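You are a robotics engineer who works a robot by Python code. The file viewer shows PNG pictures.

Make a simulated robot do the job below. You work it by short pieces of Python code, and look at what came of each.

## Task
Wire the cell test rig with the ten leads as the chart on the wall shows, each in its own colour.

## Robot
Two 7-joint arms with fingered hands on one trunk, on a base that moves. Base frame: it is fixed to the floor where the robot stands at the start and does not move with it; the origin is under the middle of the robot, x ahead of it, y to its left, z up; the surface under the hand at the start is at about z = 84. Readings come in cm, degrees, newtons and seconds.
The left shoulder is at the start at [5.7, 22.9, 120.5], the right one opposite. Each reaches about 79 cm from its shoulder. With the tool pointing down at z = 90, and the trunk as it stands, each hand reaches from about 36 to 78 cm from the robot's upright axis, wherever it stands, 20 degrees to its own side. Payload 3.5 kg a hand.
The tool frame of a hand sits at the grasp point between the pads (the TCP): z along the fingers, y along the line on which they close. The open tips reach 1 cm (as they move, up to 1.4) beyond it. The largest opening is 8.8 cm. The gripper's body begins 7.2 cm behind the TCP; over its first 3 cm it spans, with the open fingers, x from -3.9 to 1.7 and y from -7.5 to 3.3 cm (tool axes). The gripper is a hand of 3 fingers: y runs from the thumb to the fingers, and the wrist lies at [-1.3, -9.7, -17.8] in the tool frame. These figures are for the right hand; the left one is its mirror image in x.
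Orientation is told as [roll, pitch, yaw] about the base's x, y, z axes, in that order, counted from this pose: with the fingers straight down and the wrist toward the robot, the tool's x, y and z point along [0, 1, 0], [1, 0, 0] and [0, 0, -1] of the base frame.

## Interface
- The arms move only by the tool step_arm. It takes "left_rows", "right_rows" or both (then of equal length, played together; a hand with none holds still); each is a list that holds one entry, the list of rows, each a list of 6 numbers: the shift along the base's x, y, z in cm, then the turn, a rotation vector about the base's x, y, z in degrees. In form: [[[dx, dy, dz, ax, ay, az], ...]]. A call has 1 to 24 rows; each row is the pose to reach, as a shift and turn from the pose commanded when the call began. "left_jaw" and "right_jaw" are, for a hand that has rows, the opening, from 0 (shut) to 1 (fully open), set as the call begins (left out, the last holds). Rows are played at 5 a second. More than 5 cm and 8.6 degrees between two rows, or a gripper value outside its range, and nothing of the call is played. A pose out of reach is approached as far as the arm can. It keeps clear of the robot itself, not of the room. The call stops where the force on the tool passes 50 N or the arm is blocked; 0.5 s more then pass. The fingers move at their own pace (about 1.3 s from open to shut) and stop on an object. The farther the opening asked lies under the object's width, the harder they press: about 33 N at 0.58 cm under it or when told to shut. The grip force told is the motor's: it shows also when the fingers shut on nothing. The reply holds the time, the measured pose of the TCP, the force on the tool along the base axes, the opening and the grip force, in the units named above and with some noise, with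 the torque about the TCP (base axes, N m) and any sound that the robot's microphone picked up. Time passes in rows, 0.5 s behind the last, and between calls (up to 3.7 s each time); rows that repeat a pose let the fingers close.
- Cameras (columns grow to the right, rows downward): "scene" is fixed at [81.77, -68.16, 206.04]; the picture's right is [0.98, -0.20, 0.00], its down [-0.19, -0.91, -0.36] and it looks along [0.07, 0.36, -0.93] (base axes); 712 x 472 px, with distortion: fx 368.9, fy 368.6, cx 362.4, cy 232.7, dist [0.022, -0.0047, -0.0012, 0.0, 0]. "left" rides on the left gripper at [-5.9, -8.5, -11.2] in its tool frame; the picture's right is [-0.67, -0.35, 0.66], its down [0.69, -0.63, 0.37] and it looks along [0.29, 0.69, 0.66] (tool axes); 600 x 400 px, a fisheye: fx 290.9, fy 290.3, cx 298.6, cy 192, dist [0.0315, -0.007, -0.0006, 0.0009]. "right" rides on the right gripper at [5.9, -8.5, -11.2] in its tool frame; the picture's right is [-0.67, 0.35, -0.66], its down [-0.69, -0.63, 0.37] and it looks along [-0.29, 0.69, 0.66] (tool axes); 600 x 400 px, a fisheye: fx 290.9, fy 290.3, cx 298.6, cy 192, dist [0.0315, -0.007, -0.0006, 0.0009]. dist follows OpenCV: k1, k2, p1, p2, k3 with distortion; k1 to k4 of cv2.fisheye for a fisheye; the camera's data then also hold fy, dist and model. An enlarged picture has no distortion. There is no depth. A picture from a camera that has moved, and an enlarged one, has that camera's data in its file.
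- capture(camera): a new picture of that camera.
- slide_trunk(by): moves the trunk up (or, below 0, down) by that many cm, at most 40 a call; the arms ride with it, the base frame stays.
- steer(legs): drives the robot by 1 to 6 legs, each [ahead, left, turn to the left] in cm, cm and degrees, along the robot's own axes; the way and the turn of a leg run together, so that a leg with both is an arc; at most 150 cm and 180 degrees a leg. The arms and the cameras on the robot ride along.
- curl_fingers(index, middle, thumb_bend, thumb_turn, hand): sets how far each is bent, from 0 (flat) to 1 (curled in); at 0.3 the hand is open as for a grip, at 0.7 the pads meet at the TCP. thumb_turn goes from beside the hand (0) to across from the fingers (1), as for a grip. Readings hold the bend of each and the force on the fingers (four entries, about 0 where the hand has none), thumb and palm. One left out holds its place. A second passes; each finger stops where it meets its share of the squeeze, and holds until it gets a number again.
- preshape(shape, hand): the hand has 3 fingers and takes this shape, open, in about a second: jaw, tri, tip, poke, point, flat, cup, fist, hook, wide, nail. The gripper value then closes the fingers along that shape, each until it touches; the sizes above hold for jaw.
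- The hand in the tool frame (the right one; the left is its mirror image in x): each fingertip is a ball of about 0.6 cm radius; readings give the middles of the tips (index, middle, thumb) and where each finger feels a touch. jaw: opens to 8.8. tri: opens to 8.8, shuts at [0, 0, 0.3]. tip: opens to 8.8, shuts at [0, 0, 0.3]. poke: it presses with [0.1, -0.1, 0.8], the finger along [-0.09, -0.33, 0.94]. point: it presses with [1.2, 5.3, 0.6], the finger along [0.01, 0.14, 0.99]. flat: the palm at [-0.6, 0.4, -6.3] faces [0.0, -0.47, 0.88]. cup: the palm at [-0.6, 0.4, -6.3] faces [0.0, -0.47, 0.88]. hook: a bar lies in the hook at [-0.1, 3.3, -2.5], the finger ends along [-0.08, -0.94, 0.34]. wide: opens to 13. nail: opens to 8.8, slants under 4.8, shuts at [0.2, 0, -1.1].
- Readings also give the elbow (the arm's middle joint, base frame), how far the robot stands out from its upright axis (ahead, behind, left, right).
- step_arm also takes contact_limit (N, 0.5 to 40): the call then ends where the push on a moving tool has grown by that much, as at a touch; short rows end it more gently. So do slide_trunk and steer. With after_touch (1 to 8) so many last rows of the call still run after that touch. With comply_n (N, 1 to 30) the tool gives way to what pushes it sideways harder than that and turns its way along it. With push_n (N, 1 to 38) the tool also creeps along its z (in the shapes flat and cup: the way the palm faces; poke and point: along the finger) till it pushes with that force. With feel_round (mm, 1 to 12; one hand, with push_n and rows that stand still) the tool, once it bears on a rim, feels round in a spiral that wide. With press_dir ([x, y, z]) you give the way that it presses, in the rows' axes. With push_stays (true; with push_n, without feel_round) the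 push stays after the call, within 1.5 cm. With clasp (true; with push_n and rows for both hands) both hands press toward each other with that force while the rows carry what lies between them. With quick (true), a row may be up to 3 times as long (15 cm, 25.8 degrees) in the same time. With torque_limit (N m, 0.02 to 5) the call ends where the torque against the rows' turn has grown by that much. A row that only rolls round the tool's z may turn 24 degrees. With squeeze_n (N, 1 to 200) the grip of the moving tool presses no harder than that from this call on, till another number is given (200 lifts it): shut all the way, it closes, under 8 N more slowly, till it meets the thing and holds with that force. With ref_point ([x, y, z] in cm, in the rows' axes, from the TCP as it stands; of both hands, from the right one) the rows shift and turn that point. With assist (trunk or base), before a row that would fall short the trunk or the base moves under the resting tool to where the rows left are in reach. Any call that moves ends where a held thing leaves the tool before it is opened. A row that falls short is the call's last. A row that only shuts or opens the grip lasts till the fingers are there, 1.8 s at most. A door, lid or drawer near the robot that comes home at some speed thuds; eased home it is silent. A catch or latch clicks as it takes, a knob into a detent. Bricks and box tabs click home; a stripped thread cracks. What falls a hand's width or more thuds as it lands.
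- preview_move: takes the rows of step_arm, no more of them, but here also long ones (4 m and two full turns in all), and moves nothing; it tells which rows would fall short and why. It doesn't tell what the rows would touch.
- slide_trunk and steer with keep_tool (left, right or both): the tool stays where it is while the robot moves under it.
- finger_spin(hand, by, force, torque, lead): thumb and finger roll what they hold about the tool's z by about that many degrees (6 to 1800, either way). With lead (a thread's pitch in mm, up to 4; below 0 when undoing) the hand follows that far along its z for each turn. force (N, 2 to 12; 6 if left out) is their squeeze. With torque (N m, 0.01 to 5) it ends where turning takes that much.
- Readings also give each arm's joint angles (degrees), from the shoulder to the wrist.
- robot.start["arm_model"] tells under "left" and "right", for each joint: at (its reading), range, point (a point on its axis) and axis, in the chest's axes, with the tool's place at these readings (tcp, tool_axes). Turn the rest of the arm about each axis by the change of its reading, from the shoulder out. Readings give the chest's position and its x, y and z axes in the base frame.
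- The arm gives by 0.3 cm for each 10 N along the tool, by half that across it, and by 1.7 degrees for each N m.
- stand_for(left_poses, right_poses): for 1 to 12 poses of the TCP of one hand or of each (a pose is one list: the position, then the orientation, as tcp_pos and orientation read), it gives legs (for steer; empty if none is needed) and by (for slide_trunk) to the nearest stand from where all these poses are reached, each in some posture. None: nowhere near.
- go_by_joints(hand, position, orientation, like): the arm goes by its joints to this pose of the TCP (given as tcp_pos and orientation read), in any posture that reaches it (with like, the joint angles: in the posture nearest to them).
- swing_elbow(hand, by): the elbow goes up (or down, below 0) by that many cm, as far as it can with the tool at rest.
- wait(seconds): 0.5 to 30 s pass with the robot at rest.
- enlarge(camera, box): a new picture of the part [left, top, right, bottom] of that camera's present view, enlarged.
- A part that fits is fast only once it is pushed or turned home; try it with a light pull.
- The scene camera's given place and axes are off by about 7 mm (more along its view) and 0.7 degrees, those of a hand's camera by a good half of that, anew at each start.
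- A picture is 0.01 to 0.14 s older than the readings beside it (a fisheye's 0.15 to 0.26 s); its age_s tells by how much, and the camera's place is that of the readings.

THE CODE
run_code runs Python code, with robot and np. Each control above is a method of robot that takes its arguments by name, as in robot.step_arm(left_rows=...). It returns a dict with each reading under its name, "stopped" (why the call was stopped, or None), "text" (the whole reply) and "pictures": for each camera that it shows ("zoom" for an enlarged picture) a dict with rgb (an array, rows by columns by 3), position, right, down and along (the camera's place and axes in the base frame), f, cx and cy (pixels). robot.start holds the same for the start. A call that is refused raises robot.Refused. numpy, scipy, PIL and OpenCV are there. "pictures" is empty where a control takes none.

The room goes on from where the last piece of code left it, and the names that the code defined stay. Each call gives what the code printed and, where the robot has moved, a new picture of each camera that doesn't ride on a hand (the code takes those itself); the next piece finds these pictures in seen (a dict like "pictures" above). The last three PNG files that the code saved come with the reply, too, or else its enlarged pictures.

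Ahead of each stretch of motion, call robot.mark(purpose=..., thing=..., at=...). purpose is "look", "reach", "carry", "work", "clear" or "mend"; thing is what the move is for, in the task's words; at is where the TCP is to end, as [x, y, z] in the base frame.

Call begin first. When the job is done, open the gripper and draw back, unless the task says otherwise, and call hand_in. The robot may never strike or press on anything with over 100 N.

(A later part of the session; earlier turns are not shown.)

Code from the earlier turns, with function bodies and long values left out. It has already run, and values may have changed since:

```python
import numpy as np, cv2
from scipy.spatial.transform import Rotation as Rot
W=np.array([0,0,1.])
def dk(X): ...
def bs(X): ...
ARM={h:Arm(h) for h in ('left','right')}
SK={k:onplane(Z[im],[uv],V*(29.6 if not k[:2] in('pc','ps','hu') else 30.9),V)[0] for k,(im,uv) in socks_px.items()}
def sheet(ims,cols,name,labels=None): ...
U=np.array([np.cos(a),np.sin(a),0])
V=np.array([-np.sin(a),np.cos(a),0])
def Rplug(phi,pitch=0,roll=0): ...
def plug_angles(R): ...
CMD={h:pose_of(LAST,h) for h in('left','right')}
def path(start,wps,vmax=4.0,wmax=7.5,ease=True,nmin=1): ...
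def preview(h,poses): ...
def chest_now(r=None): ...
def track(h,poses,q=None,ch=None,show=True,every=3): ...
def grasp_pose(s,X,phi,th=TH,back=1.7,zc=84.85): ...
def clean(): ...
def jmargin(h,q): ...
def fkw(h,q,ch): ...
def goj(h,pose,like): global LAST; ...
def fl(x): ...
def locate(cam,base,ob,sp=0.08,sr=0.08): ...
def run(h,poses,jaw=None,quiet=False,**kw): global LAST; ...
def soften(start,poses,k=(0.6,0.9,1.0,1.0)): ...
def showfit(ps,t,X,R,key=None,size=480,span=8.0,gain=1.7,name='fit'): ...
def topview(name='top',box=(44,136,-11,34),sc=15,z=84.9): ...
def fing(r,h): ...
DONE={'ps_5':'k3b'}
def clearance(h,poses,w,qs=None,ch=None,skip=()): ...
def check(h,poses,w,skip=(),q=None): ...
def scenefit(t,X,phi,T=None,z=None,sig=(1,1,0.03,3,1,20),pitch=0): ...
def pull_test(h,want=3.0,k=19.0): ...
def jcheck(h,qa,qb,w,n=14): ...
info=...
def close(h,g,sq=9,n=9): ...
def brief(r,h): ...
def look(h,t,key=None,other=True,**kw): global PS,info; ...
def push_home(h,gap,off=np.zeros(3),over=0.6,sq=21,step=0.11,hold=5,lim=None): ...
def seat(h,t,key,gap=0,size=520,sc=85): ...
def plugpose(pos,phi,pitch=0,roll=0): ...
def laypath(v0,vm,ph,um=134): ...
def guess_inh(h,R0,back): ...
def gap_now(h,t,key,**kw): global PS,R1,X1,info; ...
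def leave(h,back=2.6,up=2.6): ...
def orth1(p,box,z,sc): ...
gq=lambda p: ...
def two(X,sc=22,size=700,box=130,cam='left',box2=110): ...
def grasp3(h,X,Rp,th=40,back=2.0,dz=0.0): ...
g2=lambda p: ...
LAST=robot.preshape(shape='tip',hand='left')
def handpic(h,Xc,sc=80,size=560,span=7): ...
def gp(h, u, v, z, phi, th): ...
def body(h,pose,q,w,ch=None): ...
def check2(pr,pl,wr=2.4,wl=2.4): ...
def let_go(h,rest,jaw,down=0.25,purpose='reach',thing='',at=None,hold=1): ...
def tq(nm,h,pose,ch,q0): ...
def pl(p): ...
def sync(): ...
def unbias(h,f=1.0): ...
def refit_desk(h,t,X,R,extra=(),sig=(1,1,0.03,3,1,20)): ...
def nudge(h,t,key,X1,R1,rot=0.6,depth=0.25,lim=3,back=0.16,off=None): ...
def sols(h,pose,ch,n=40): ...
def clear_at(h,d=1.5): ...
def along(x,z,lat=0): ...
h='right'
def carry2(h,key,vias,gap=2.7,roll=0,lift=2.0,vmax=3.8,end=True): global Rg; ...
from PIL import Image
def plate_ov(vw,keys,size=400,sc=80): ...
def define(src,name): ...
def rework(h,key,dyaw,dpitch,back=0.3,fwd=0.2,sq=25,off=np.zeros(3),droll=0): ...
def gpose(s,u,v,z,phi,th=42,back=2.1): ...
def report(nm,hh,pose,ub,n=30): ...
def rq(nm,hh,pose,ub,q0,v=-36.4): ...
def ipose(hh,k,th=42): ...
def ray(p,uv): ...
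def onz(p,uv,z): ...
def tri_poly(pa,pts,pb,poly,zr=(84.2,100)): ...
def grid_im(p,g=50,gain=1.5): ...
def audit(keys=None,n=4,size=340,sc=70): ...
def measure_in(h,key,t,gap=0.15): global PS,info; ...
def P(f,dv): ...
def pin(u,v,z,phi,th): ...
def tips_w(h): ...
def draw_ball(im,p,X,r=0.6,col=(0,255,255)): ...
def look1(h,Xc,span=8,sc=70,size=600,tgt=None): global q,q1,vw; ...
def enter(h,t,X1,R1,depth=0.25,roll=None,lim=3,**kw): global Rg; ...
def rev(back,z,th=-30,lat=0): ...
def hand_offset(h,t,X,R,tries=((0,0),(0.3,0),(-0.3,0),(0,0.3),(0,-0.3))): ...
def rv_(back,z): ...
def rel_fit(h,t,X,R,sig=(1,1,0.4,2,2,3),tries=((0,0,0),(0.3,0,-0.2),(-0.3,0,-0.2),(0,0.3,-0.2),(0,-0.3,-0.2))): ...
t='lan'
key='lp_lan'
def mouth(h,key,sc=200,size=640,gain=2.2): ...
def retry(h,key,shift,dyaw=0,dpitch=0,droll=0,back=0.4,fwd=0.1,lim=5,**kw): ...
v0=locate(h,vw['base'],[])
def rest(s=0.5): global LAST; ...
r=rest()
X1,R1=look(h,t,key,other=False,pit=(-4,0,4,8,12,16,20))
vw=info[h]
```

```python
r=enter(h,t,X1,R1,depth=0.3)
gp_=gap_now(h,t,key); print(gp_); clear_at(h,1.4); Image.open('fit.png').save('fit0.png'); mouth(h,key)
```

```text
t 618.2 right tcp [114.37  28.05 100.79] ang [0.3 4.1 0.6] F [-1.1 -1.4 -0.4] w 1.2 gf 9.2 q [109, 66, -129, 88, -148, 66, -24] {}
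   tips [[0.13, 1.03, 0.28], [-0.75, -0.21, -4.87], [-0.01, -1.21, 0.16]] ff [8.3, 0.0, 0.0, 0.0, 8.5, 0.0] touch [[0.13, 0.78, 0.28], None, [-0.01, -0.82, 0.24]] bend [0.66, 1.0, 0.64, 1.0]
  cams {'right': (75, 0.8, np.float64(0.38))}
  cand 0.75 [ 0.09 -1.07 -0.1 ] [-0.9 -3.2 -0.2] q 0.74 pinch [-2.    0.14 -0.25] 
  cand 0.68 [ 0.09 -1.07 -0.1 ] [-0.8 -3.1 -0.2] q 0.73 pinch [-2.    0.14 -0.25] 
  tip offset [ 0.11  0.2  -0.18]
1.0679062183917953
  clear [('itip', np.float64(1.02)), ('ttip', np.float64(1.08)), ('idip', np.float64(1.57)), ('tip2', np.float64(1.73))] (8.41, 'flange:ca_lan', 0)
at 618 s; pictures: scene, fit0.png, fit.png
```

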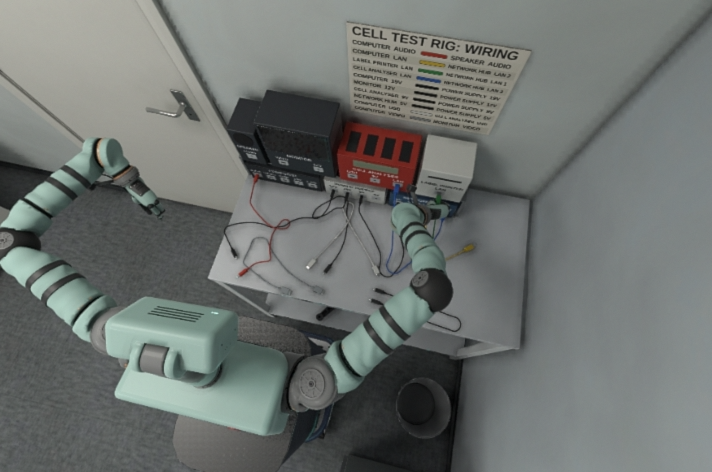

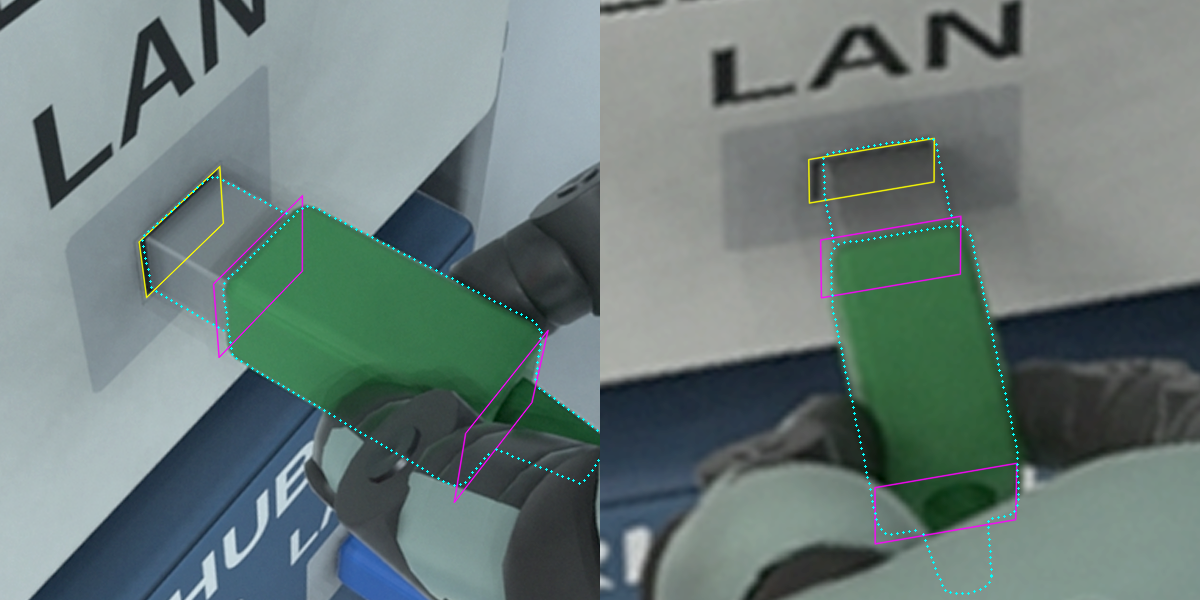

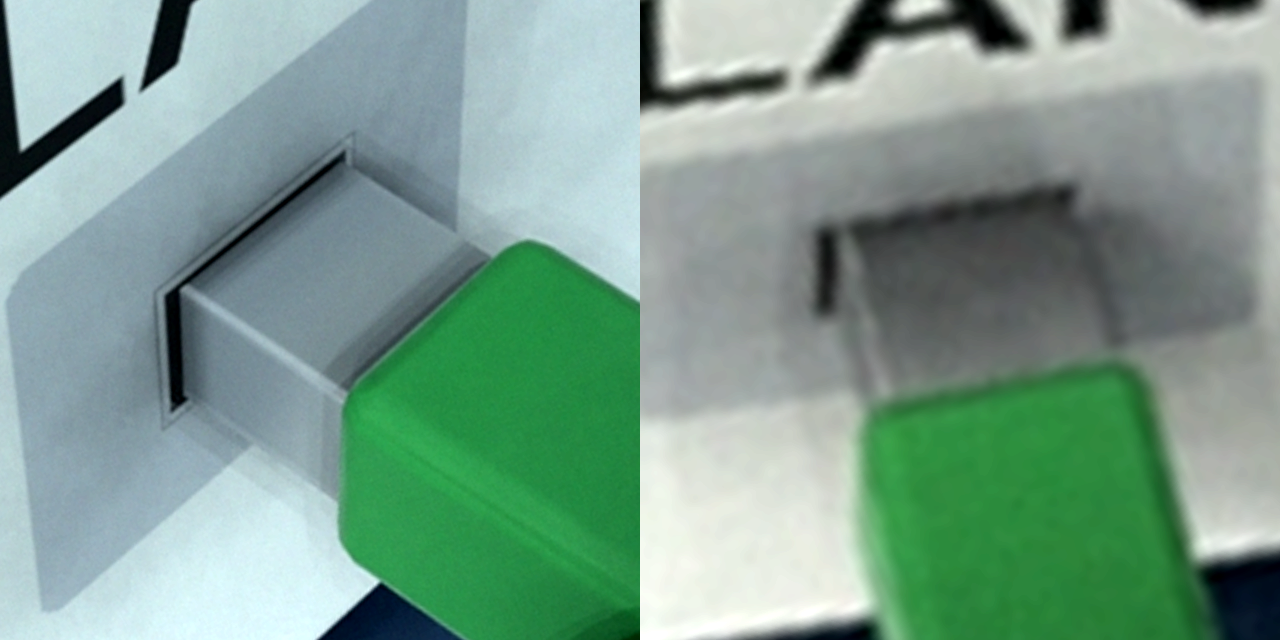

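```python
c=CMD[h]; o=bs([-0.1,0,0.03])
r=run(h,[(c[0]+o*0.6+V*0.03,c[1]),(c[0]+o+V*0.1,c[1]),(c[0]+o+V*0.18,c[1])]); fing(r,h)
r=push_home(h,0.92,over=0.62,sq=21,hold=3)
if r.get('heard'): r=pull_test(h,want=2.0,k=18)
seat(h,t,key)
```

```text
t 619.0 right tcp [114.32  28.22 100.7 ] ang [0.3 4.1 0.6] F [ 0.4 -3.   0.5] w 1.21 gf 9.2 q [109, 66, -129, 88, -148, 66, -24] {}
   tips [[0.13, 1.03, 0.28], [-0.75, -0.21, -4.87], [-0.01, -1.21, 0.16]] ff [8.6, 0.1, 0.0, 0.0, 8.4, 0.0] touch [[0.08, 0.66, 0.33], None, [-0.01, -0.86, 0.22]] bend [0.66, 1.0, 0.64, 1.0]
t 622.9 right tcp [114.33  29.36 101.04] ang [0.1 4.2 0.9] F [  0.4 -13.9  -0.1] w 0.95 gf 21.2 q [107, 64, -128, 83, -145, 65, -26] {'heard': 'snap'}
   tips [[0.13, 1.03, 0.28], [-0.75, -0.21, -4.87], [-0.28, -0.97, 0.07]] ff [19.7, 0.0, 0.0, 0.0, 20.9, 0.0] touch [[0.04, 0.8, 0.33], None, [-0.29, -0.75, 0.22]] bend [0.65, 1.0, 0.64, 1.0]
   mean [  0.25 -13.79   0.54]
t 624.2 right tcp [114.27  29.1  100.89] ang [0.4 4.3 0.7] F [ 1.1  3.3 -1.1] w 0.94 gf 21.0 q [108, 65, -128, 85, -147, 66, -25] {}
   pull 0.88 [-0.04  2.5  -0.52]
  cam 73 0.84 [ 0.08 -0.15  0.15  0.07 -0.01  0.04]
at 624 s; pictures: scene, fit.png
```

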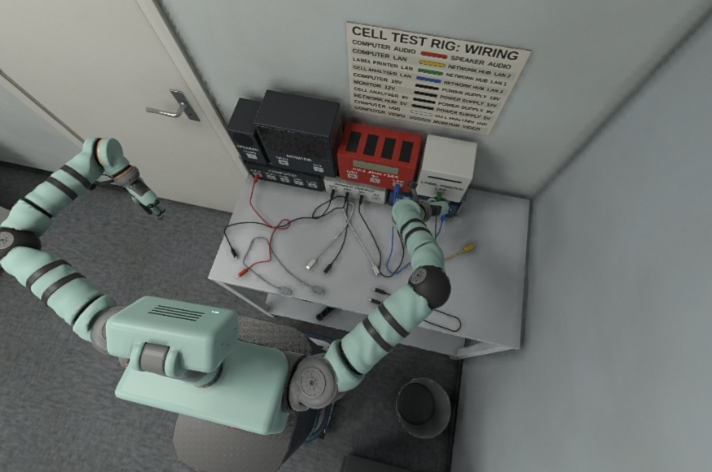

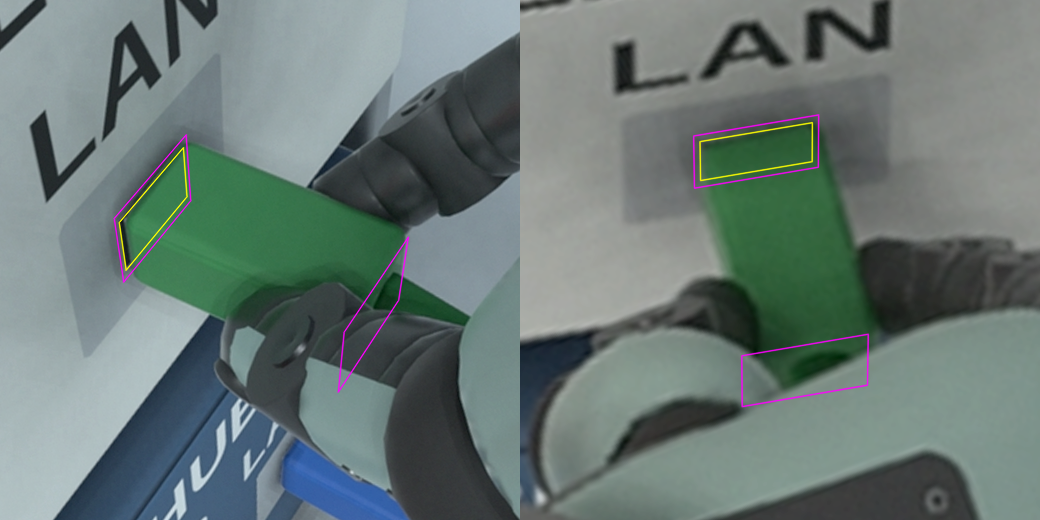

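```python
X_,R_,off=measure_in(h,key,t,gap=0.05)
if plug_angles(R_)[0]>2:
    c=CMD[h]; piv=SK[key]+V*0.5; rv=Rot.from_matrix(Rplug(-3)@Rplug(0).T).as_rotvec()
    def P(f,dv):
        Rf=Rot.from_rotvec(f*rv).as_matrix(); return (piv+Rf@(c[0]-piv)+V*dv-U*0.12*f,Rf@c[1])
    r=run(h,[P(0.4,0.2),P(0.8,0.4),P(1,0.6),P(1,0.8),P(1,0.92),P(1,0.92)]); print(dk(r[h+'_wrist_force']))
    r=run(h,[P(1,0.6),P(0.9,0.3),P(0.85,0.2)]); fing(r,h)
    X_,R_,off=measure_in(h,key,t,gap=0.05)
```

```text
cam 74 0.85 hand offset [0.23 0.   0.01]
   [ 0.05 -0.01 -0.07] [ 1.2 -3.4 -3.3] 0.57
   [ 0.08 -0.02 -0.11] [-0.7 -6.1 -2.6] 0.59
   [ 0.09 -0.07 -0.12] [-2.3 -8.3 -2.8] 0.52
at 624 s; pictures: fit.png
```

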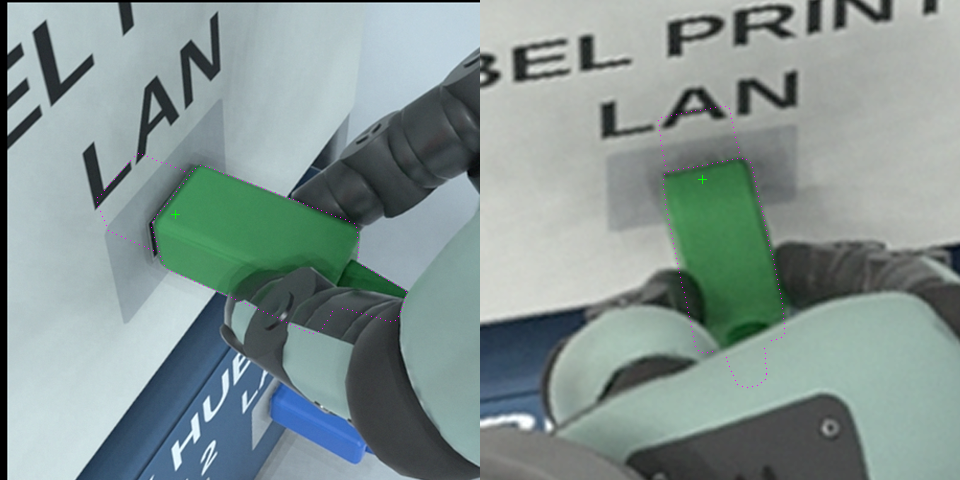

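```python
c=CMD[h]; o=bs([-0.2,0,-0.1])
r=run(h,[(c[0]+o*f+V*dv,c[1]) for f,dv in((0.4,0.2),(0.8,0.42),(1,0.64),(1,0.84),(1,0.92),(1,0.92),(1,0.55),(0.9,0.25),(0.9,0.18))]); fing(r,h)
seat(h,t,key)
```

```text
t 626.2 right tcp [114.22  29.2  100.69] ang [0.3 4.3 0.7] F [ 2.2 -1.2  1.5] w 0.95 gf 20.7 q [108, 63, -129, 84, -146, 65, -24] {}
   tips [[0.13, 1.03, 0.28], [-0.75, -0.21, -4.87], [0.05, -1.08, 0.22]] ff [20.7, 0.1, 0.0, 0.0, 18.5, 0.0] touch [[0.11, 0.83, 0.26], None, [0.02, -0.73, 0.16]] bend [0.65, 1.0, 0.65, 1.0]
  cam 70 0.88 [-0.05 -0.2   0.18  0.07 -0.04  0.06]
at 626 s; pictures: scene, fit.png
```

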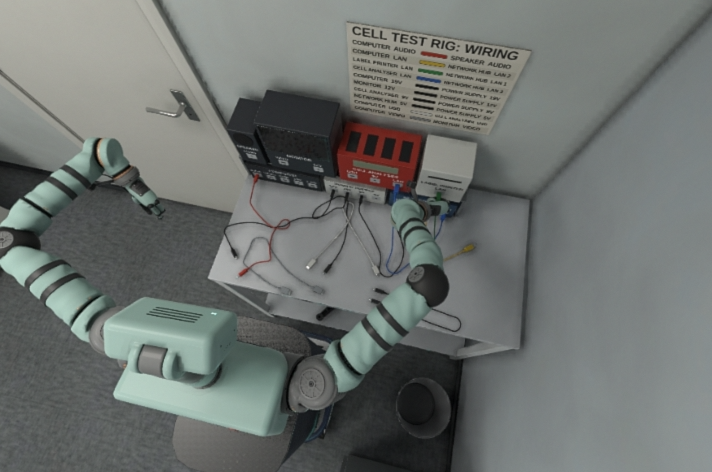

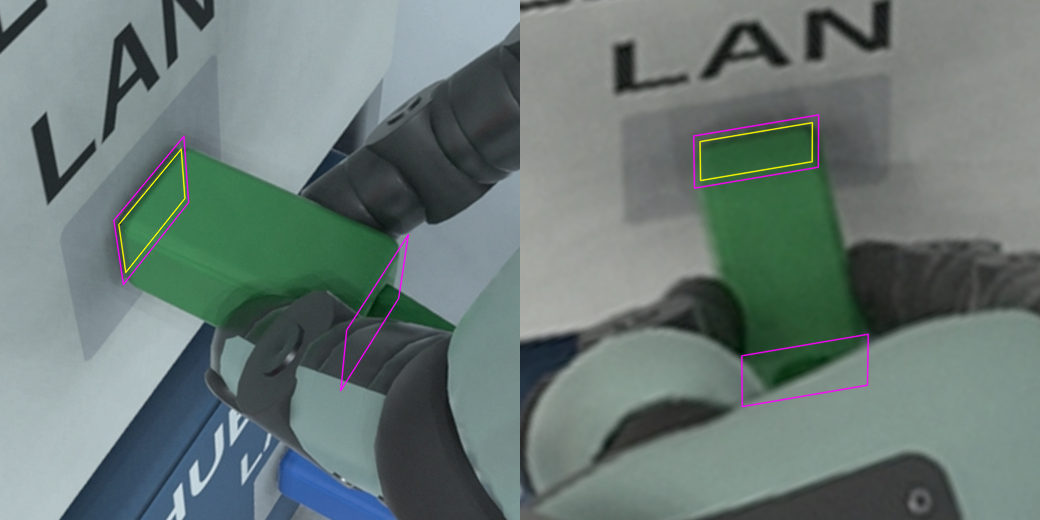

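```python
DONE['lp_lan']='g1'; t='dc'; key='ps_9'
X0,R0,p1=scenefit(t,bs([100.6,-0.3,0]),84); phi0=plug_angles(R0)[0]
g=grasp_pose(1,X0,phi0,th=44,back=2.0,zc=84.88); hov=(g[0]+W*5,g[1])
ch=chest_now()
for nm,pz in(('hover',hov),('grip',g),('ps_9',ipose(h,'ps_9')),('ca_9',ipose(h,'ca_9'))):
    print(nm)
    for q_ in sols(h,pz,ch,n=30): print('   ',q_.round(0),'marg',jmargin(h,q_).min().round(0),dk(fkw(h,q_,ch)[2])[[3,5]].round(0).tolist())
showfit([p1],t,X0,R0)
```

```text
scene fit [100.5   -0.2   84.76] [82.6 -0.2  2.5] 0.93
hover
    [-16.  95. -19. 123.  27.   1. 101.] marg 21.0 [[125.0, -32.0, 120.0], [115.0, -12.0, 102.0]]
    [ 36. 104. -79. 125.  84.  16.  40.] marg 19.0 [[124.0, -27.0, 124.0], [115.0, -12.0, 102.0]]
    [  29.  104.  -72.  125.  -88.  -15. -132.] marg 19.0 [[124.0, -28.0, 124.0], [115.0, -12.0, 102.0]]
    [  -4.   13.   34.  124. -149.  105.  158.] marg 14.0 [[103.0, -35.0, 89.0], [115.0, -12.0, 102.0]]
    [-12.  97. -25. 123.  76.   4.  52.] marg 21.0 [[125.0, -31.0, 121.0], [115.0, -12.0, 102.0]]
    [ -10.   98.  -27.  123.  -99.   -5. -128.] marg 21.0 [[125.0, -31.0, 121.0], [115.0, -12.0, 102.0]]
    [ 21. -10.  63. 125. 155. 157. 102.] marg 7.0 [[91.0, -23.0, 90.0], [115.0, -12.0, 102.0]]
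grip
    [  -4.   89.  -36.  117. -113.   -4. -123.] marg 27.0 [[125.0, -31.0, 116.0], [115.0, -12.0, 97.0]]
    [ -5.  88. -34. 117.  58.   3.  62.] marg 27.0 [[125.0, -31.0, 115.0], [115.0, -12.0, 97.0]]
    [  26.   96.  -73.  118.  -87.  -18. -136.] marg 26.0 [[125.0, -27.0, 119.0], [115.0, -12.0, 97.0]]
    [ 26. -16.  73. 118. 151. 152.  90.] marg 7.0 [[88.0, -21.0, 91.0], [115.0, -12.0, 97.0]]
    [ -7.  87. -31. 117.  20.   2. 100.] marg 27.0 [[125.0, -32.0, 115.0], [115.0, -12.0, 97.0]]
    [-16.  75. -14. 116.  97. -14.  25.] marg 28.0 [[124.0, -36.0, 110.0], [115.0, -12.0, 97.0]]
ps_9
    [  89.   33. -111.   69.   75.  -89. -153.] marg 19.0 [[100.0, -1.0, 117.0], [84.0, 17.0, 101.0]]
    [  97.   29. -126.   69. -144.   79.  -16.] marg 20.0 [[97.0, 0.0, 120.0], [84.0, 17.0, 101.0]]
    [ 47.  14. -23.  68. 124. 105. -82.] marg 37.0 [[97.0, -9.0, 98.0], [84.0, 17.0, 101.0]]
    [ 45.   0.  -2.  68. -14. -94. 147.] marg 23.0 [[92.0, -11.0, 96.0], [84.0, 17.0, 101.0]]
ca_9
    [  53.    1.   -0.   79.   -2. -115.  144.] marg 24.0 [[91.0, -7.0, 100.0], [84.0, 17.0, 113.0]]
    [ 100.   43. -104.   81.   85. -101. -156.] marg 16.0 [[103.0, -1.0, 125.0], [84.0, 17.0, 113.0]]
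    [ 111.   38. -122.   80. -139.   87.  -26.] marg 25.0 [[99.0, -2.0, 129.0], [84.0, 17.0, 113.0]]
    [  56.   16.  -19.   79.  115.  127. -106.] marg 37.0 [[97.0, -6.0, 102.0], [84.0, 17.0, 113.0]]
at 626 s; pictures: fit.png
```

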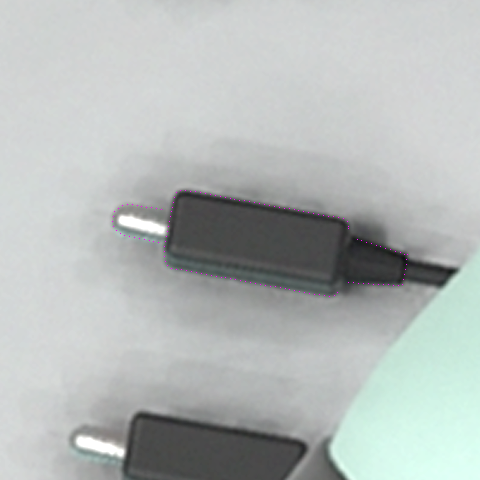

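```python
lv=leave(h); hov=(g[0]+W*2.4,g[1])
ps=lv+path(lv[-1],[gp(h,111,19,104,15,42),gp(h,107,14,99,48,42),gp(h,104,6,94,75,43),hov],ease=False); ps=soften(CMD[h],ps,k=(0.7,1,1))
tr=track(h,ps); print(check(h,ps,2.6,skip=('lp_lan',))); print(preview(h,ps)['text'])
```

```text
0 True [ 105.   64. -126.   83. -147.   65.  -26.] elb [112.  -7. 128.] wr [105.  16. 113.]
3 True [ 105.   69. -121.   89. -151.   71.  -30.] elb [114.  -9. 129.] wr [105.  14. 114.]
6 True [ 116.   86. -128.  116. -161.   70.  -33.] elb [119. -16. 132.] wr [105.   4. 117.]
7 False [ 127.   85. -144.  118. -161.   59.  -27.] elb [118. -17. 134.] wr [106.   2. 117.]
8 False [  61.   96.  -66.  121. -161.   66.  -56.] elb [123. -22. 124.] wr [107.   1. 116.]
9 False [  36.   93.  -41.  121. -161.   61.  -64.] elb [124. -24. 120.] wr [108.  -0. 114.]
12 True [  18.   97.  -33.  121. -155.   31.  -67.] elb [125. -27. 121.] wr [112.  -4. 110.]
15 True [  -1.   98.  -26.  121. -142.    6.  -83.] elb [125. -29. 121.] wr [114.  -8. 105.]
18 True [ -10.   91.  -27.  120. -132.   -2. -103.] elb [125. -32. 117.] wr [115. -12.  99.]
19 True [  -9.   91.  -27.  120. -128.   -2. -106.] elb [125. -32. 117.] wr [115. -12.  99.]
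  check 20 rows {'dev': (1.38, 'itip', 0), 'desk': (3.15, 'tip2', 18), 'wall': (14.98, 'itip', 0), 'plugs': (7.99, 'tmcp:ca_lan', 0), 'arm': (56.49, 'wrist', 7)} | ik ok False [  -9.   91.  -27.  120. -128.   -2. -106.] | every row is in reach
True
every row is in reach
right fingertips at the last pose, as now bent (base frame): [[93.1, -42.9, 87.4], [96.0, -46.2, 90.6], [92.1, -44.7, 87.4]]
at 626 s; pictures: scene
```

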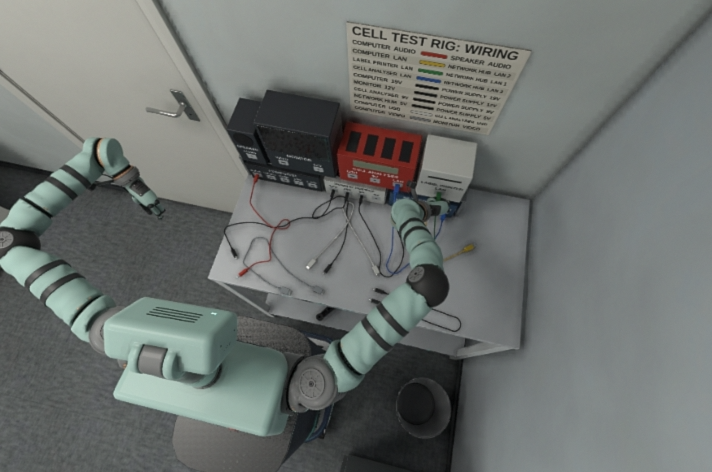

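```python
for mid in ([gp(h,111,18,104,8,32),gp(h,107,11,100,40,24),gp(h,104,4,94,72,32)],[gp(h,110,19,104,10,28),gp(h,106,11,99,45,15),gp(h,103.5,3,93,75,28)]):
    ps=lv+path(lv[-1],mid+[hov],ease=False); ps=soften(CMD[h],ps,k=(0.7,1,1))
    tr=track(h,ps,every=2); print(check(h,ps,2.6,skip=('lp_lan',)))
```

```text
0 True [ 105.   64. -126.   83. -147.   65.  -26.] elb [112.  -7. 128.] wr [105.  16. 113.]
2 True [ 103.   66. -122.   84. -149.   68.  -28.] elb [113.  -8. 128.] wr [105.  15. 113.]
4 True [ 108.   74. -120.   96. -153.   75.  -32.] elb [116. -11. 130.] wr [105.  12. 116.]
6 True [ 112.   83. -120.  112. -151.   84.  -47.] elb [118. -15. 131.] wr [103.   6. 119.]
8 True [ 108.   91. -114.  122. -155.   79.  -57.] elb [120. -18. 130.] wr [104.   2. 118.]
10 True [  99.   97. -108.  128. -156.   70.  -66.] elb [122. -21. 128.] wr [105.  -1. 116.]
12 True [  87.  103. -102.  132. -158.   53.  -68.] elb [123. -24. 127.] wr [107.  -5. 114.]
14 True [  45.  107.  -68.  132. -161.   32.  -67.] elb [124. -27. 126.] wr [110.  -7. 111.]
16 True [ -11.   96.  -19.  125. -156.   12.  -77.] elb [125. -31. 120.] wr [113. -10. 104.]
18 True [ -10.   91.  -26.  120. -145.   -1.  -90.] elb [125. -32. 117.] wr [115. -12.  99.]
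19 True [ -10.   91.  -27.  120. -139.   -2.  -95.] elb [125. -32. 117.] wr [115. -12.  99.]
  check 20 rows {'dev': (1.38, 'itip', 0), 'desk': (3.15, 'tip2', 18), 'wall': (14.98, 'itip', 0), 'plugs': (7.99, 'tmcp:ca_lan', 0), 'arm': (54.09, 'wrist', 10)} | ik ok True [ -10.   91.  -27.  120. -139.   -2.  -95.] | every row is in reach
True
0 True [ 105.   64. -126.   83. -147.   65.  -26.] elb [112.  -7. 128.] wr [105.  16. 113.]
2 True [ 103.   66. -122.   84. -149.   68.  -28.] elb [113.  -8. 128.] wr [105.  15. 113.]
4 True [ 108.   74. -120.   96. -153.   75.  -32.] elb [116. -11. 130.] wr [105.  12. 116.]
6 True [ 112.   79. -119.  107. -148.   82.  -48.] elb [117. -13. 131.] wr [103.   9. 119.]
8 True [ 111.   84. -116.  115. -149.   83.  -60.] elb [118. -15. 131.] wr [102.   5. 119.]
10 True [ 106.   89. -112.  122. -151.   78.  -70.] elb [120. -17. 130.] wr [103.   2. 118.]
12 True [  99.   93. -108.  127. -152.   72.  -79.] elb [121. -19. 128.] wr [103.  -0. 116.]
14 True [  85.  102. -102.  133. -156.   53.  -77.] elb [123. -24. 127.] wr [106.  -5. 113.]
16 True [  41.  106.  -65.  133. -161.   31.  -74.] elb [124. -27. 126.] wr [109.  -8. 109.]
18 True [ -11.   95.  -20.  125. -156.   11.  -80.] elb [125. -31. 120.] wr [113. -11. 103.]
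20 True [ -10.   91.  -27.  120. -143.   -1.  -91.] elb [125. -32. 117.] wr [115. -12.  99.]
21 True [ -10.   91.  -27.  120. -137.   -2.  -97.] elb [125. -32. 117.] wr [115. -12.  99.]
  check 22 rows {'dev': (1.38, 'itip', 0), 'desk': (3.15, 'tip2', 20), 'wall': (14.98, 'itip', 0), 'plugs': (7.99, 'tmcp:ca_lan', 0), 'arm': (52.9, 'cam', 15)} | ik ok True [ -10.   91.  -27.  120. -137.   -2.  -97.] | right hand would fall short: row 18 (row 18: joint 5 at its end (1 is at the shoulder); short by 1.9 cm and 5.0 degrees; another posture of the arm reaches the last pose; with assist the robot looks for a place from which the rows are in reach)
False
at 626 s; pictures: scene
```

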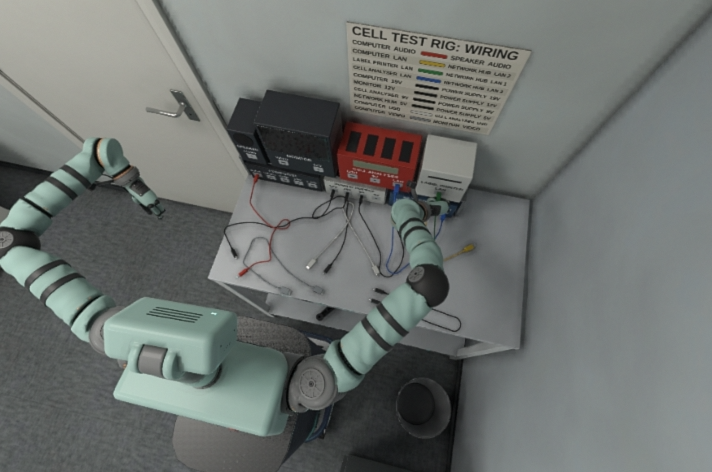

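```python
mid=gp(h,112,19,106,5,38); ps=lv+path(lv[-1],[mid],ease=False); ps=soften(CMD[h],ps,k=(0.8,1))
tr=track(h,ps,show=False); qa=tr[-1][0]
hov=(g[0]+W*5.5,g[1]); qb,ok=ARM[h].ik(ch[1].T@(hov[0]-ch[0]),ch[1].T@hov[1],np.array([36,104,-79,125,-92,-16,-136.]),it=100); print(qa.round(0),qb.round(0),ok)
jcheck(h,qa,qb,2.0)
for f in np.linspace(0,1,8): print(dk(fkw(h,qa*(1-f)+qb*f,ch)[0]).round(1))
# and the later carry in this posture
INH=(g[1].T@(X0-g[0]),g[1].T@R0); c0=CMD[h]; CMD[h]=g
pc_=carry2(h,key,[((100,3,92),75,0),((97,10,94),45,0),((95,19,92),15,0)],gap=2.3); CMD[h]=c0
tr=track(h,pc_,q=qb,every=3); print(clearance(h,pc_,0.8,[x[0] for x in tr]))
```

```text
[ 112.   85. -117.  113. -155.   85.  -44.] [  36.  105.  -79.  126.  -88.  -16. -131.] True
  jcheck {'dev': (11.63, 'itip', 0), 'desk': (4.36, 'idip', 8), 'wall': (19.77, 'elbow', 13), 'plugs': (8.09, 'itip:lp_lan', 0), 'arm': (56.07, 'cam', 13)} dev from line 5.2 sink 1.2 dq [ -76.   21.   38.   13.   67. -101.  -87.]
[112.   18.8 106.2]
[109.4  15.7  99.1]
[106.7  11.8  94. ]
[104.2   8.   91. ]
[102.4   4.7  89.6]
[101.5   2.3  89.4]
[101.6   0.6  89.8]
[102.7  -0.5  90.6]
0 True [  33.   96.  -81.  118.  -86.  -20. -136.] elb [125. -26. 120.] wr [115. -12.  97.]
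3 True [  32.   99.  -79.  121.  -86.  -18. -135.] elb [125. -27. 121.] wr [115. -12.  99.]
6 True [  86.  100. -126.  133.  -25.  -36. -170.] elb [123. -24. 126.] wr [109. -10. 105.]
9 True [  92.   84. -125.  137.   16.  -75. -160.] elb [120. -15. 125.] wr [100.  -8. 106.]
12 True [  88.   64. -112.  125.   51. -102. -142.] elb [114.  -7. 122.] wr [ 92.  -2. 104.]
15 True [  86.   45. -105.   95.   68. -105. -141.] elb [106.  -2. 118.] wr [ 85.   9. 101.]
18 True [  84.   37. -103.   78.   70. -102. -146.] elb [103.  -1. 116.] wr [ 84.  14. 100.]
19 True [  84.   37. -103.   78.   70. -102. -146.] elb [103.  -1. 116.] wr [ 84.  14. 100.]
{'dev': (3.63, 'itip', 19), 'desk': (0.75, 'tip2', 0), 'wall': (17.23, 'itip', 19), 'plugs': (1.59, 'tprox:ps_5', 18), 'arm': (43.93, 'wrist', 18)}
at 626 s; pictures: none, as the robot has not moved
```

```python
robot.mark(purpose='clear',thing='green lead',at=fl(ps[-1][0]))
if check(h,ps,2.7,skip=('lp_lan',)):
    r=run(h,ps,jaw=2.7)
    qa=np.array(r[h+'_joint angles']); jcheck(h,qa,qb,2.0)
    robot.mark(purpose='reach',thing='black lead for 9V, first plug',at=fl(g[0]))
    r=goj(h,hov,qb)
    X0,R0,p1=refit_desk(h,t,X0,R0); look1(h,X0-R0[:,0]*1.5,span=10,sc=55); audit(['lp_lan','ps_12','ps_19','ps_5'])
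```

```text
check 8 rows {'dev': (1.38, 'itip', 0), 'desk': (16.29, 'mpip', 1), 'wall': (14.98, 'itip', 0), 'plugs': (7.97, 'tmcp:ca_lan', 0), 'arm': (56.39, 'wrist', 7)} | ik ok True [ 112.   85. -117.  113. -155.   85.  -44.] | every row is in reach
t 629.1 right tcp [111.95  18.9  106.46] ang [ 4.8 -2.  -0.4] F [ 1.1  0.1 -0.5] w 2.77 gf 0.1 q [125, 82, -132, 113, -151, 81, -39] {}
  jcheck {'dev': (11.81, 'itip', 0), 'desk': (3.48, 'idip', 8), 'wall': (19.73, 'elbow', 13), 'plugs': (8.45, 'itip:lp_lan', 1), 'arm': (55.88, 'wrist', 0)} dev from line 5.7 sink 1.2 dq [-89.  24.  53.  12.  63. -97. -92.]
t 631.7 right tcp [102.81  -0.43  90.57] ang [82.5  3.8  0. ] F [-0.3 -1.2 -0.2] w 2.76 gf 0.1 q [41, 106, -85, 127, -86, -16, -133] {}
  scene fit [100.5   -0.2   84.76] [82.7 -0.3  3. ] 0.94
at 632 s; pictures: scene, fit.png, audit.png
```

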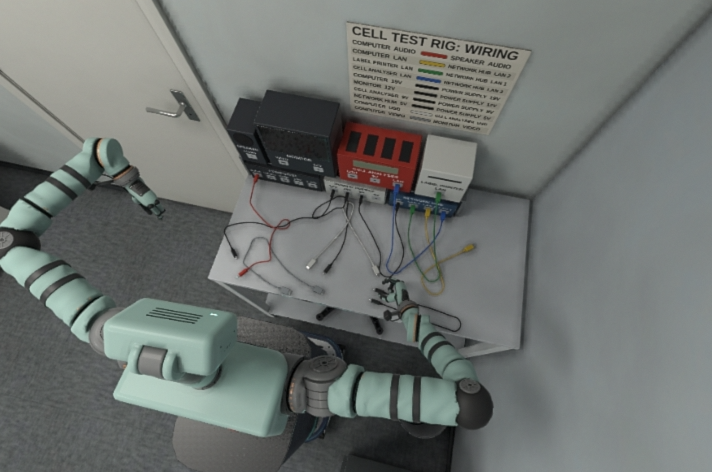

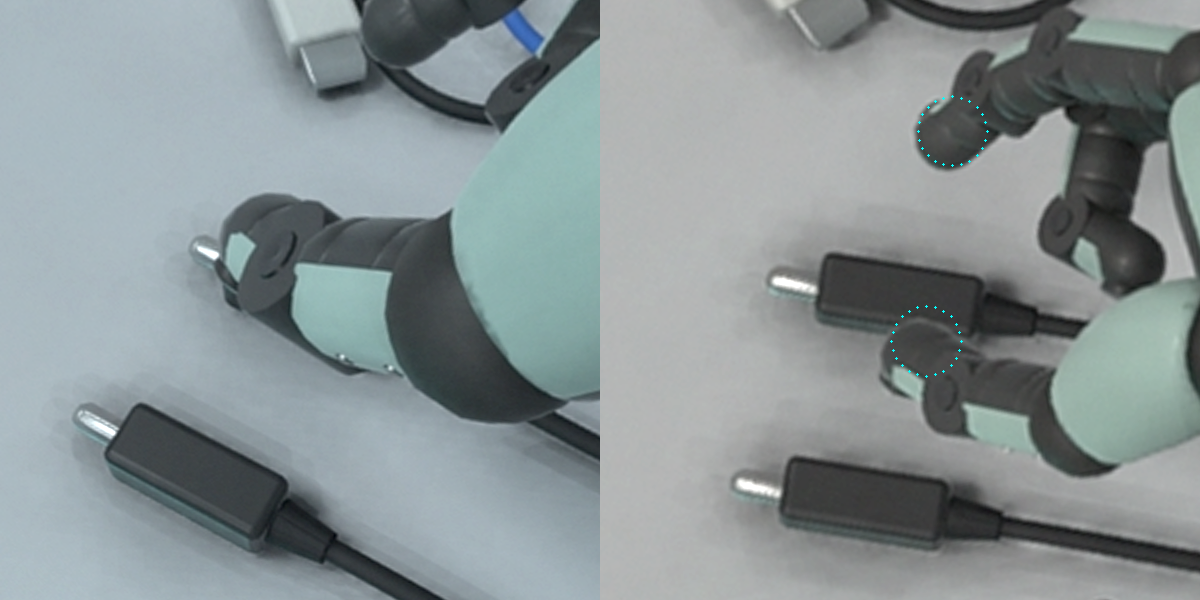

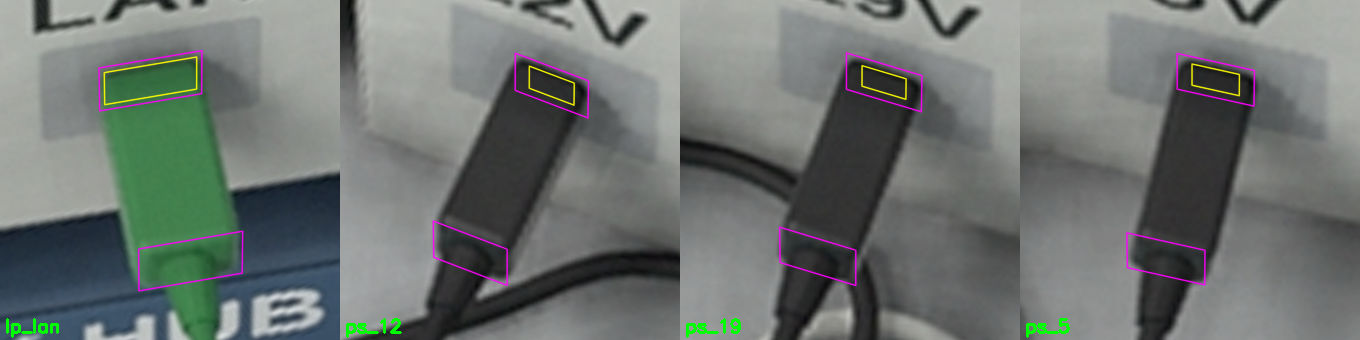

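```python
T=topview(box=(42,136,-11,34)); T_clear=T
g=grasp_pose(1,X0+bs([0.1,0.1,0]),82.7,th=44,back=2.0,zc=84.86); unbias(h,0.7)
ps=path(CMD[h],[(g[0]+W*2.0,g[1])],vmax=2.2,ease=False)+[(g[0]+W*0.9,g[1]),(g[0]+W*0.3,g[1]),g]
if check(h,ps,2.0):
    r=run(h,ps,jaw=2.0); r=close(h,g,sq=9,n=6)
    ft=np.array(r[h+'_fingertips']); print('tipdist',np.linalg.norm(ft[0]-ft[2]))
    INH=guess_inh(h,R0,2.0); look1(h,X0-R0[:,0]*1.5)
```

```text
check 5 rows {'dev': (28.6, 'ipip', 4), 'desk': (0.73, 'tip2', 4), 'wall': (19.5, 'elbow', 4), 'plugs': (23.75, 'ipip:hub_5', 2), 'arm': (56.69, 'cam', 0)} | ik ok True [  35.   96.  -83.  118.  -87.  -20. -135.] | every row is in reach
t 633.2 right tcp [102.74  -0.37  85.09] ang [82.5  3.9  0.1] F [-1.3 -0.5  3.1] w 1.65 gf 0.0 q [37, 97, -86, 119, -84, -21, -137] {}
t 635.2 right tcp [102.75  -0.4   85.11] ang [82.5  3.9  0.2] F [0.7 0.4 0.5] w 0.81 gf 8.7 q [38, 97, -86, 119, -84, -21, -137] {}
   tips [[0.13, 0.85, 0.31], [-0.74, -0.19, -4.78], [0.04, -1.01, 0.18]] ff [8.5, 0.1, 0.1, 0.0, 8.5, 0.0] touch [[0.13, 0.66, 0.27], None, [0.03, -0.57, 0.15]] bend [0.67, 1.0, 0.66, 1.0]
tipdist 1.8667083328683138
at 635 s; pictures: scene, top.png, fit.png
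```

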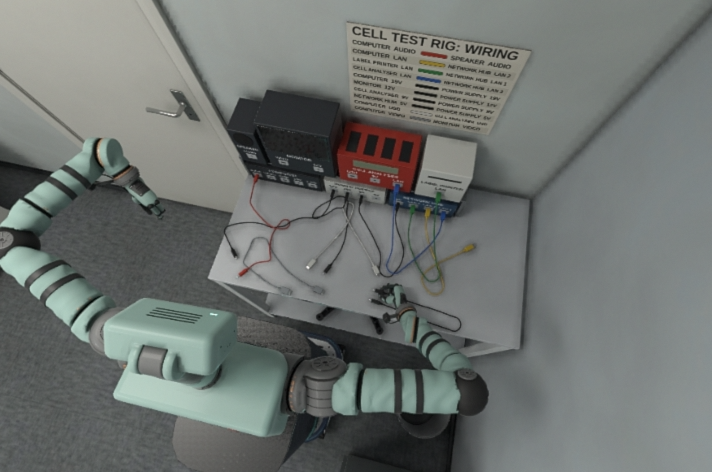

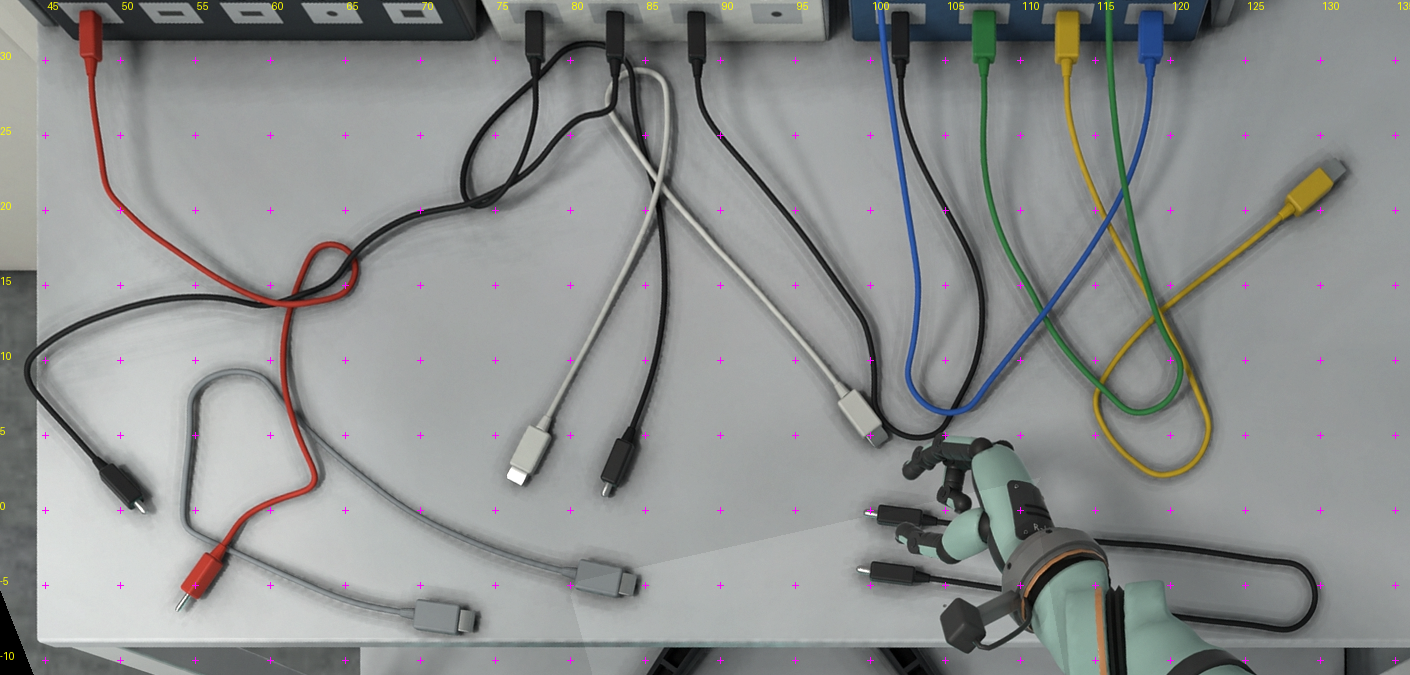

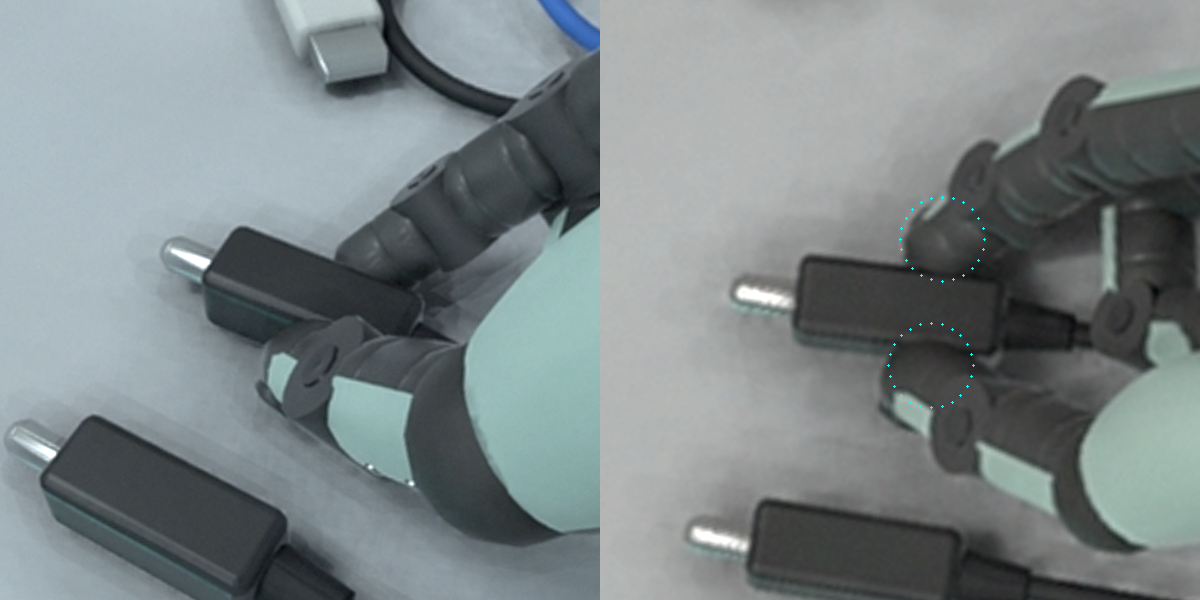

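```python
vias=[((101,5,92),76,-3),((98.5,12,94.5),50,-5),((95,20,92),18,-2)]
ps=carry2(h,key,vias,gap=2.3)[1:]
tr=track(h,ps,every=2); print(check(h,ps,0.8))
```

```text
0 True [  37.   96.  -85.  118.  -87.  -20. -134.] elb [124. -26. 120.] wr [115. -12.  97.]
2 True [  37.   99.  -83.  121.  -87.  -19. -134.] elb [124. -26. 122.] wr [115. -12.  99.]
4 True [  57.  103.  -94.  125.  -46.  -16. -168.] elb [124. -26. 125.] wr [113.  -9. 104.]
6 False [ 106.   92. -144.  128.  -15.  -40. -169.] elb [121. -20. 128.] wr [108.  -7. 106.]
8 True [ 106.   82. -137.  131.   16.  -61. -166.] elb [119. -15. 129.] wr [102.  -5. 107.]
10 True [ 100.   70. -126.  127.   37.  -82. -154.] elb [115.  -9. 127.] wr [ 96.  -2. 106.]
12 True [  94.   58. -117.  116.   56.  -96. -143.] elb [111.  -5. 123.] wr [ 91.   2. 104.]
14 True [  89.   45. -110.   95.   68. -101. -141.] elb [106.  -2. 119.] wr [ 86.   9. 102.]
16 True [  86.   37. -106.   79.   71. -100. -145.] elb [102.  -1. 116.] wr [ 84.  13. 100.]
18 True [  85.   36. -105.   78.   70. -101. -145.] elb [102.  -1. 116.] wr [ 84.  14. 100.]
  check 19 rows {'dev': (3.67, 'itip', 18), 'desk': (0.83, 'tip2', 0), 'wall': (17.27, 'itip', 18), 'plugs': (1.6, 'tprox:ps_5', 18), 'arm': (43.97, 'wrist', 18)} | ik ok False [  85.   36. -105.   78.   70. -101. -145.] | every row is in reach
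True
at 635 s; pictures: scene
```

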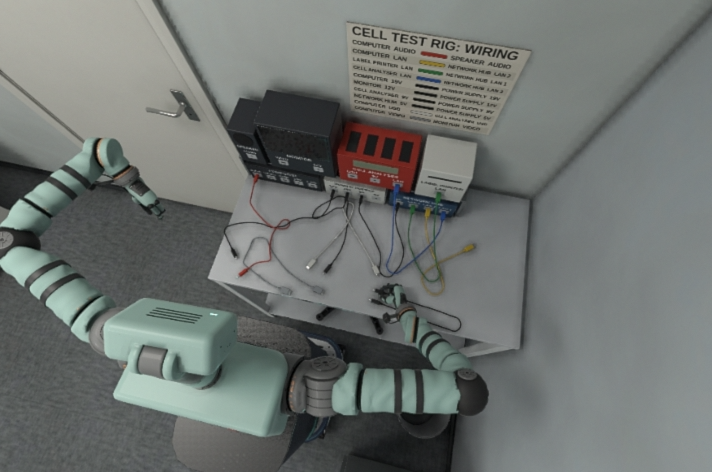

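```python
for vias in ([((99,3,91),76,4),((97,10,93),50,6),((95,19,92),20,3)],[((97,1,90),78,5),((94,8,92),52,8),((94,18,91.5),20,3)],[((100,4,91),80,6),((98,12,94),62,8),((95,20,92),28,4)],[((99,2,90),70,6),((97,9,92),40,8),((95,19,91),12,3)]):
    ps=carry2(h,key,vias,gap=2.3)[1:]; tr=track(h,ps,show=False); Q=np.array([x[0] for x in tr]); print(len(ps),all(x[1] for x in tr),'j7 min',Q[:,6].min().round(0),'j4 max',Q[:,3].max().round(0),'j3 min',Q[:,2].min().round(0),preview(h,ps)['text'][:60])
```

```text
18 True j7 min -168.0 j4 max 133.0 j3 min -104.0 every row is in reach
right fingertips at the last pose, as 
19 True j7 min -168.0 j4 max 136.0 j3 min -100.0 every row is in reach
right fingertips at the last pose, as 
19 True j7 min -166.0 j4 max 124.0 j3 min -110.0 every row is in reach
right fingertips at the last pose, as 
19 True j7 min -165.0 j4 max 137.0 j3 min -97.0 every row is in reach
right fingertips at the last pose, as
at 635 s; pictures: scene
```

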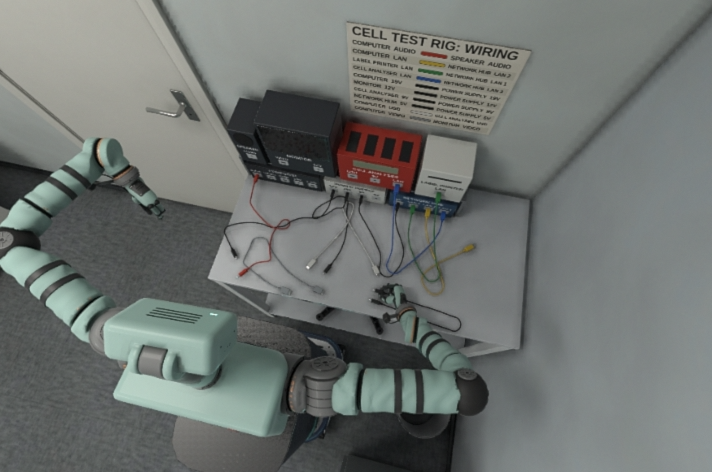

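```python
vias=[((100,4,91),80,6),((98,12,94.5),62,8),((94.5,20,92),28,4)]
ps=carry2(h,key,vias,gap=2.3)[1:]
if check(h,ps,0.8):
    robot.mark(purpose='carry',thing='black lead to POWER SUPPLY 9V',at=fl(ps[-1][0]))
    r=run(h,ps); fing(r,h); rest()
    T=topview(box=(75,135,-11,34),sc=18); X1,R1=look(h,t,key,other=False)
```

```text
check 19 rows {'dev': (3.67, 'itip', 18), 'desk': (0.83, 'tip2', 0), 'wall': (17.27, 'itip', 18), 'plugs': (1.6, 'tprox:ps_5', 18), 'arm': (43.97, 'wrist', 18)} | ik ok True [  83.   37. -102.   78.   69. -102. -146.] | every row is in reach
t 639.1 right tcp [93.89 26.81 88.42] ang [ 0.4  4.3 -2.9] F [-0.6 -0.7  0.1] w 0.77 gf 9.2 q [74, 38, -86, 80, 62, -112, -150] {}
   tips [[0.13, 0.85, 0.31], [-0.7, -0.21, -5.0], [0.1, -1.01, 0.13]] ff [8.7, 0.0, 0.0, 0.0, 8.7, 0.1] touch [[0.09, 0.62, 0.33], None, [0.04, -0.65, 0.31]] bend [0.67, 1.0, 0.67, 1.0]
  cams {'right': (148, 1.0, np.float64(0.26))}
  cand 0.82 [-0.05 -2.43  0.28] [2.2 3.2 0.4] q 0.81 pinch [-1.88  0.02 -0.09] 
  cand 0.66 [-0.06 -2.43  0.29] [2.3 3.3 0.4] q 0.81 pinch [-1.88  0.02 -0.09] 
  cand 0.62 [-0.05 -2.42  0.28] [2.1 2.9 0.5] q 0.81 pinch [-1.88  0.02 -0.09]
at 640 s; pictures: scene, top.png, fit.png
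```

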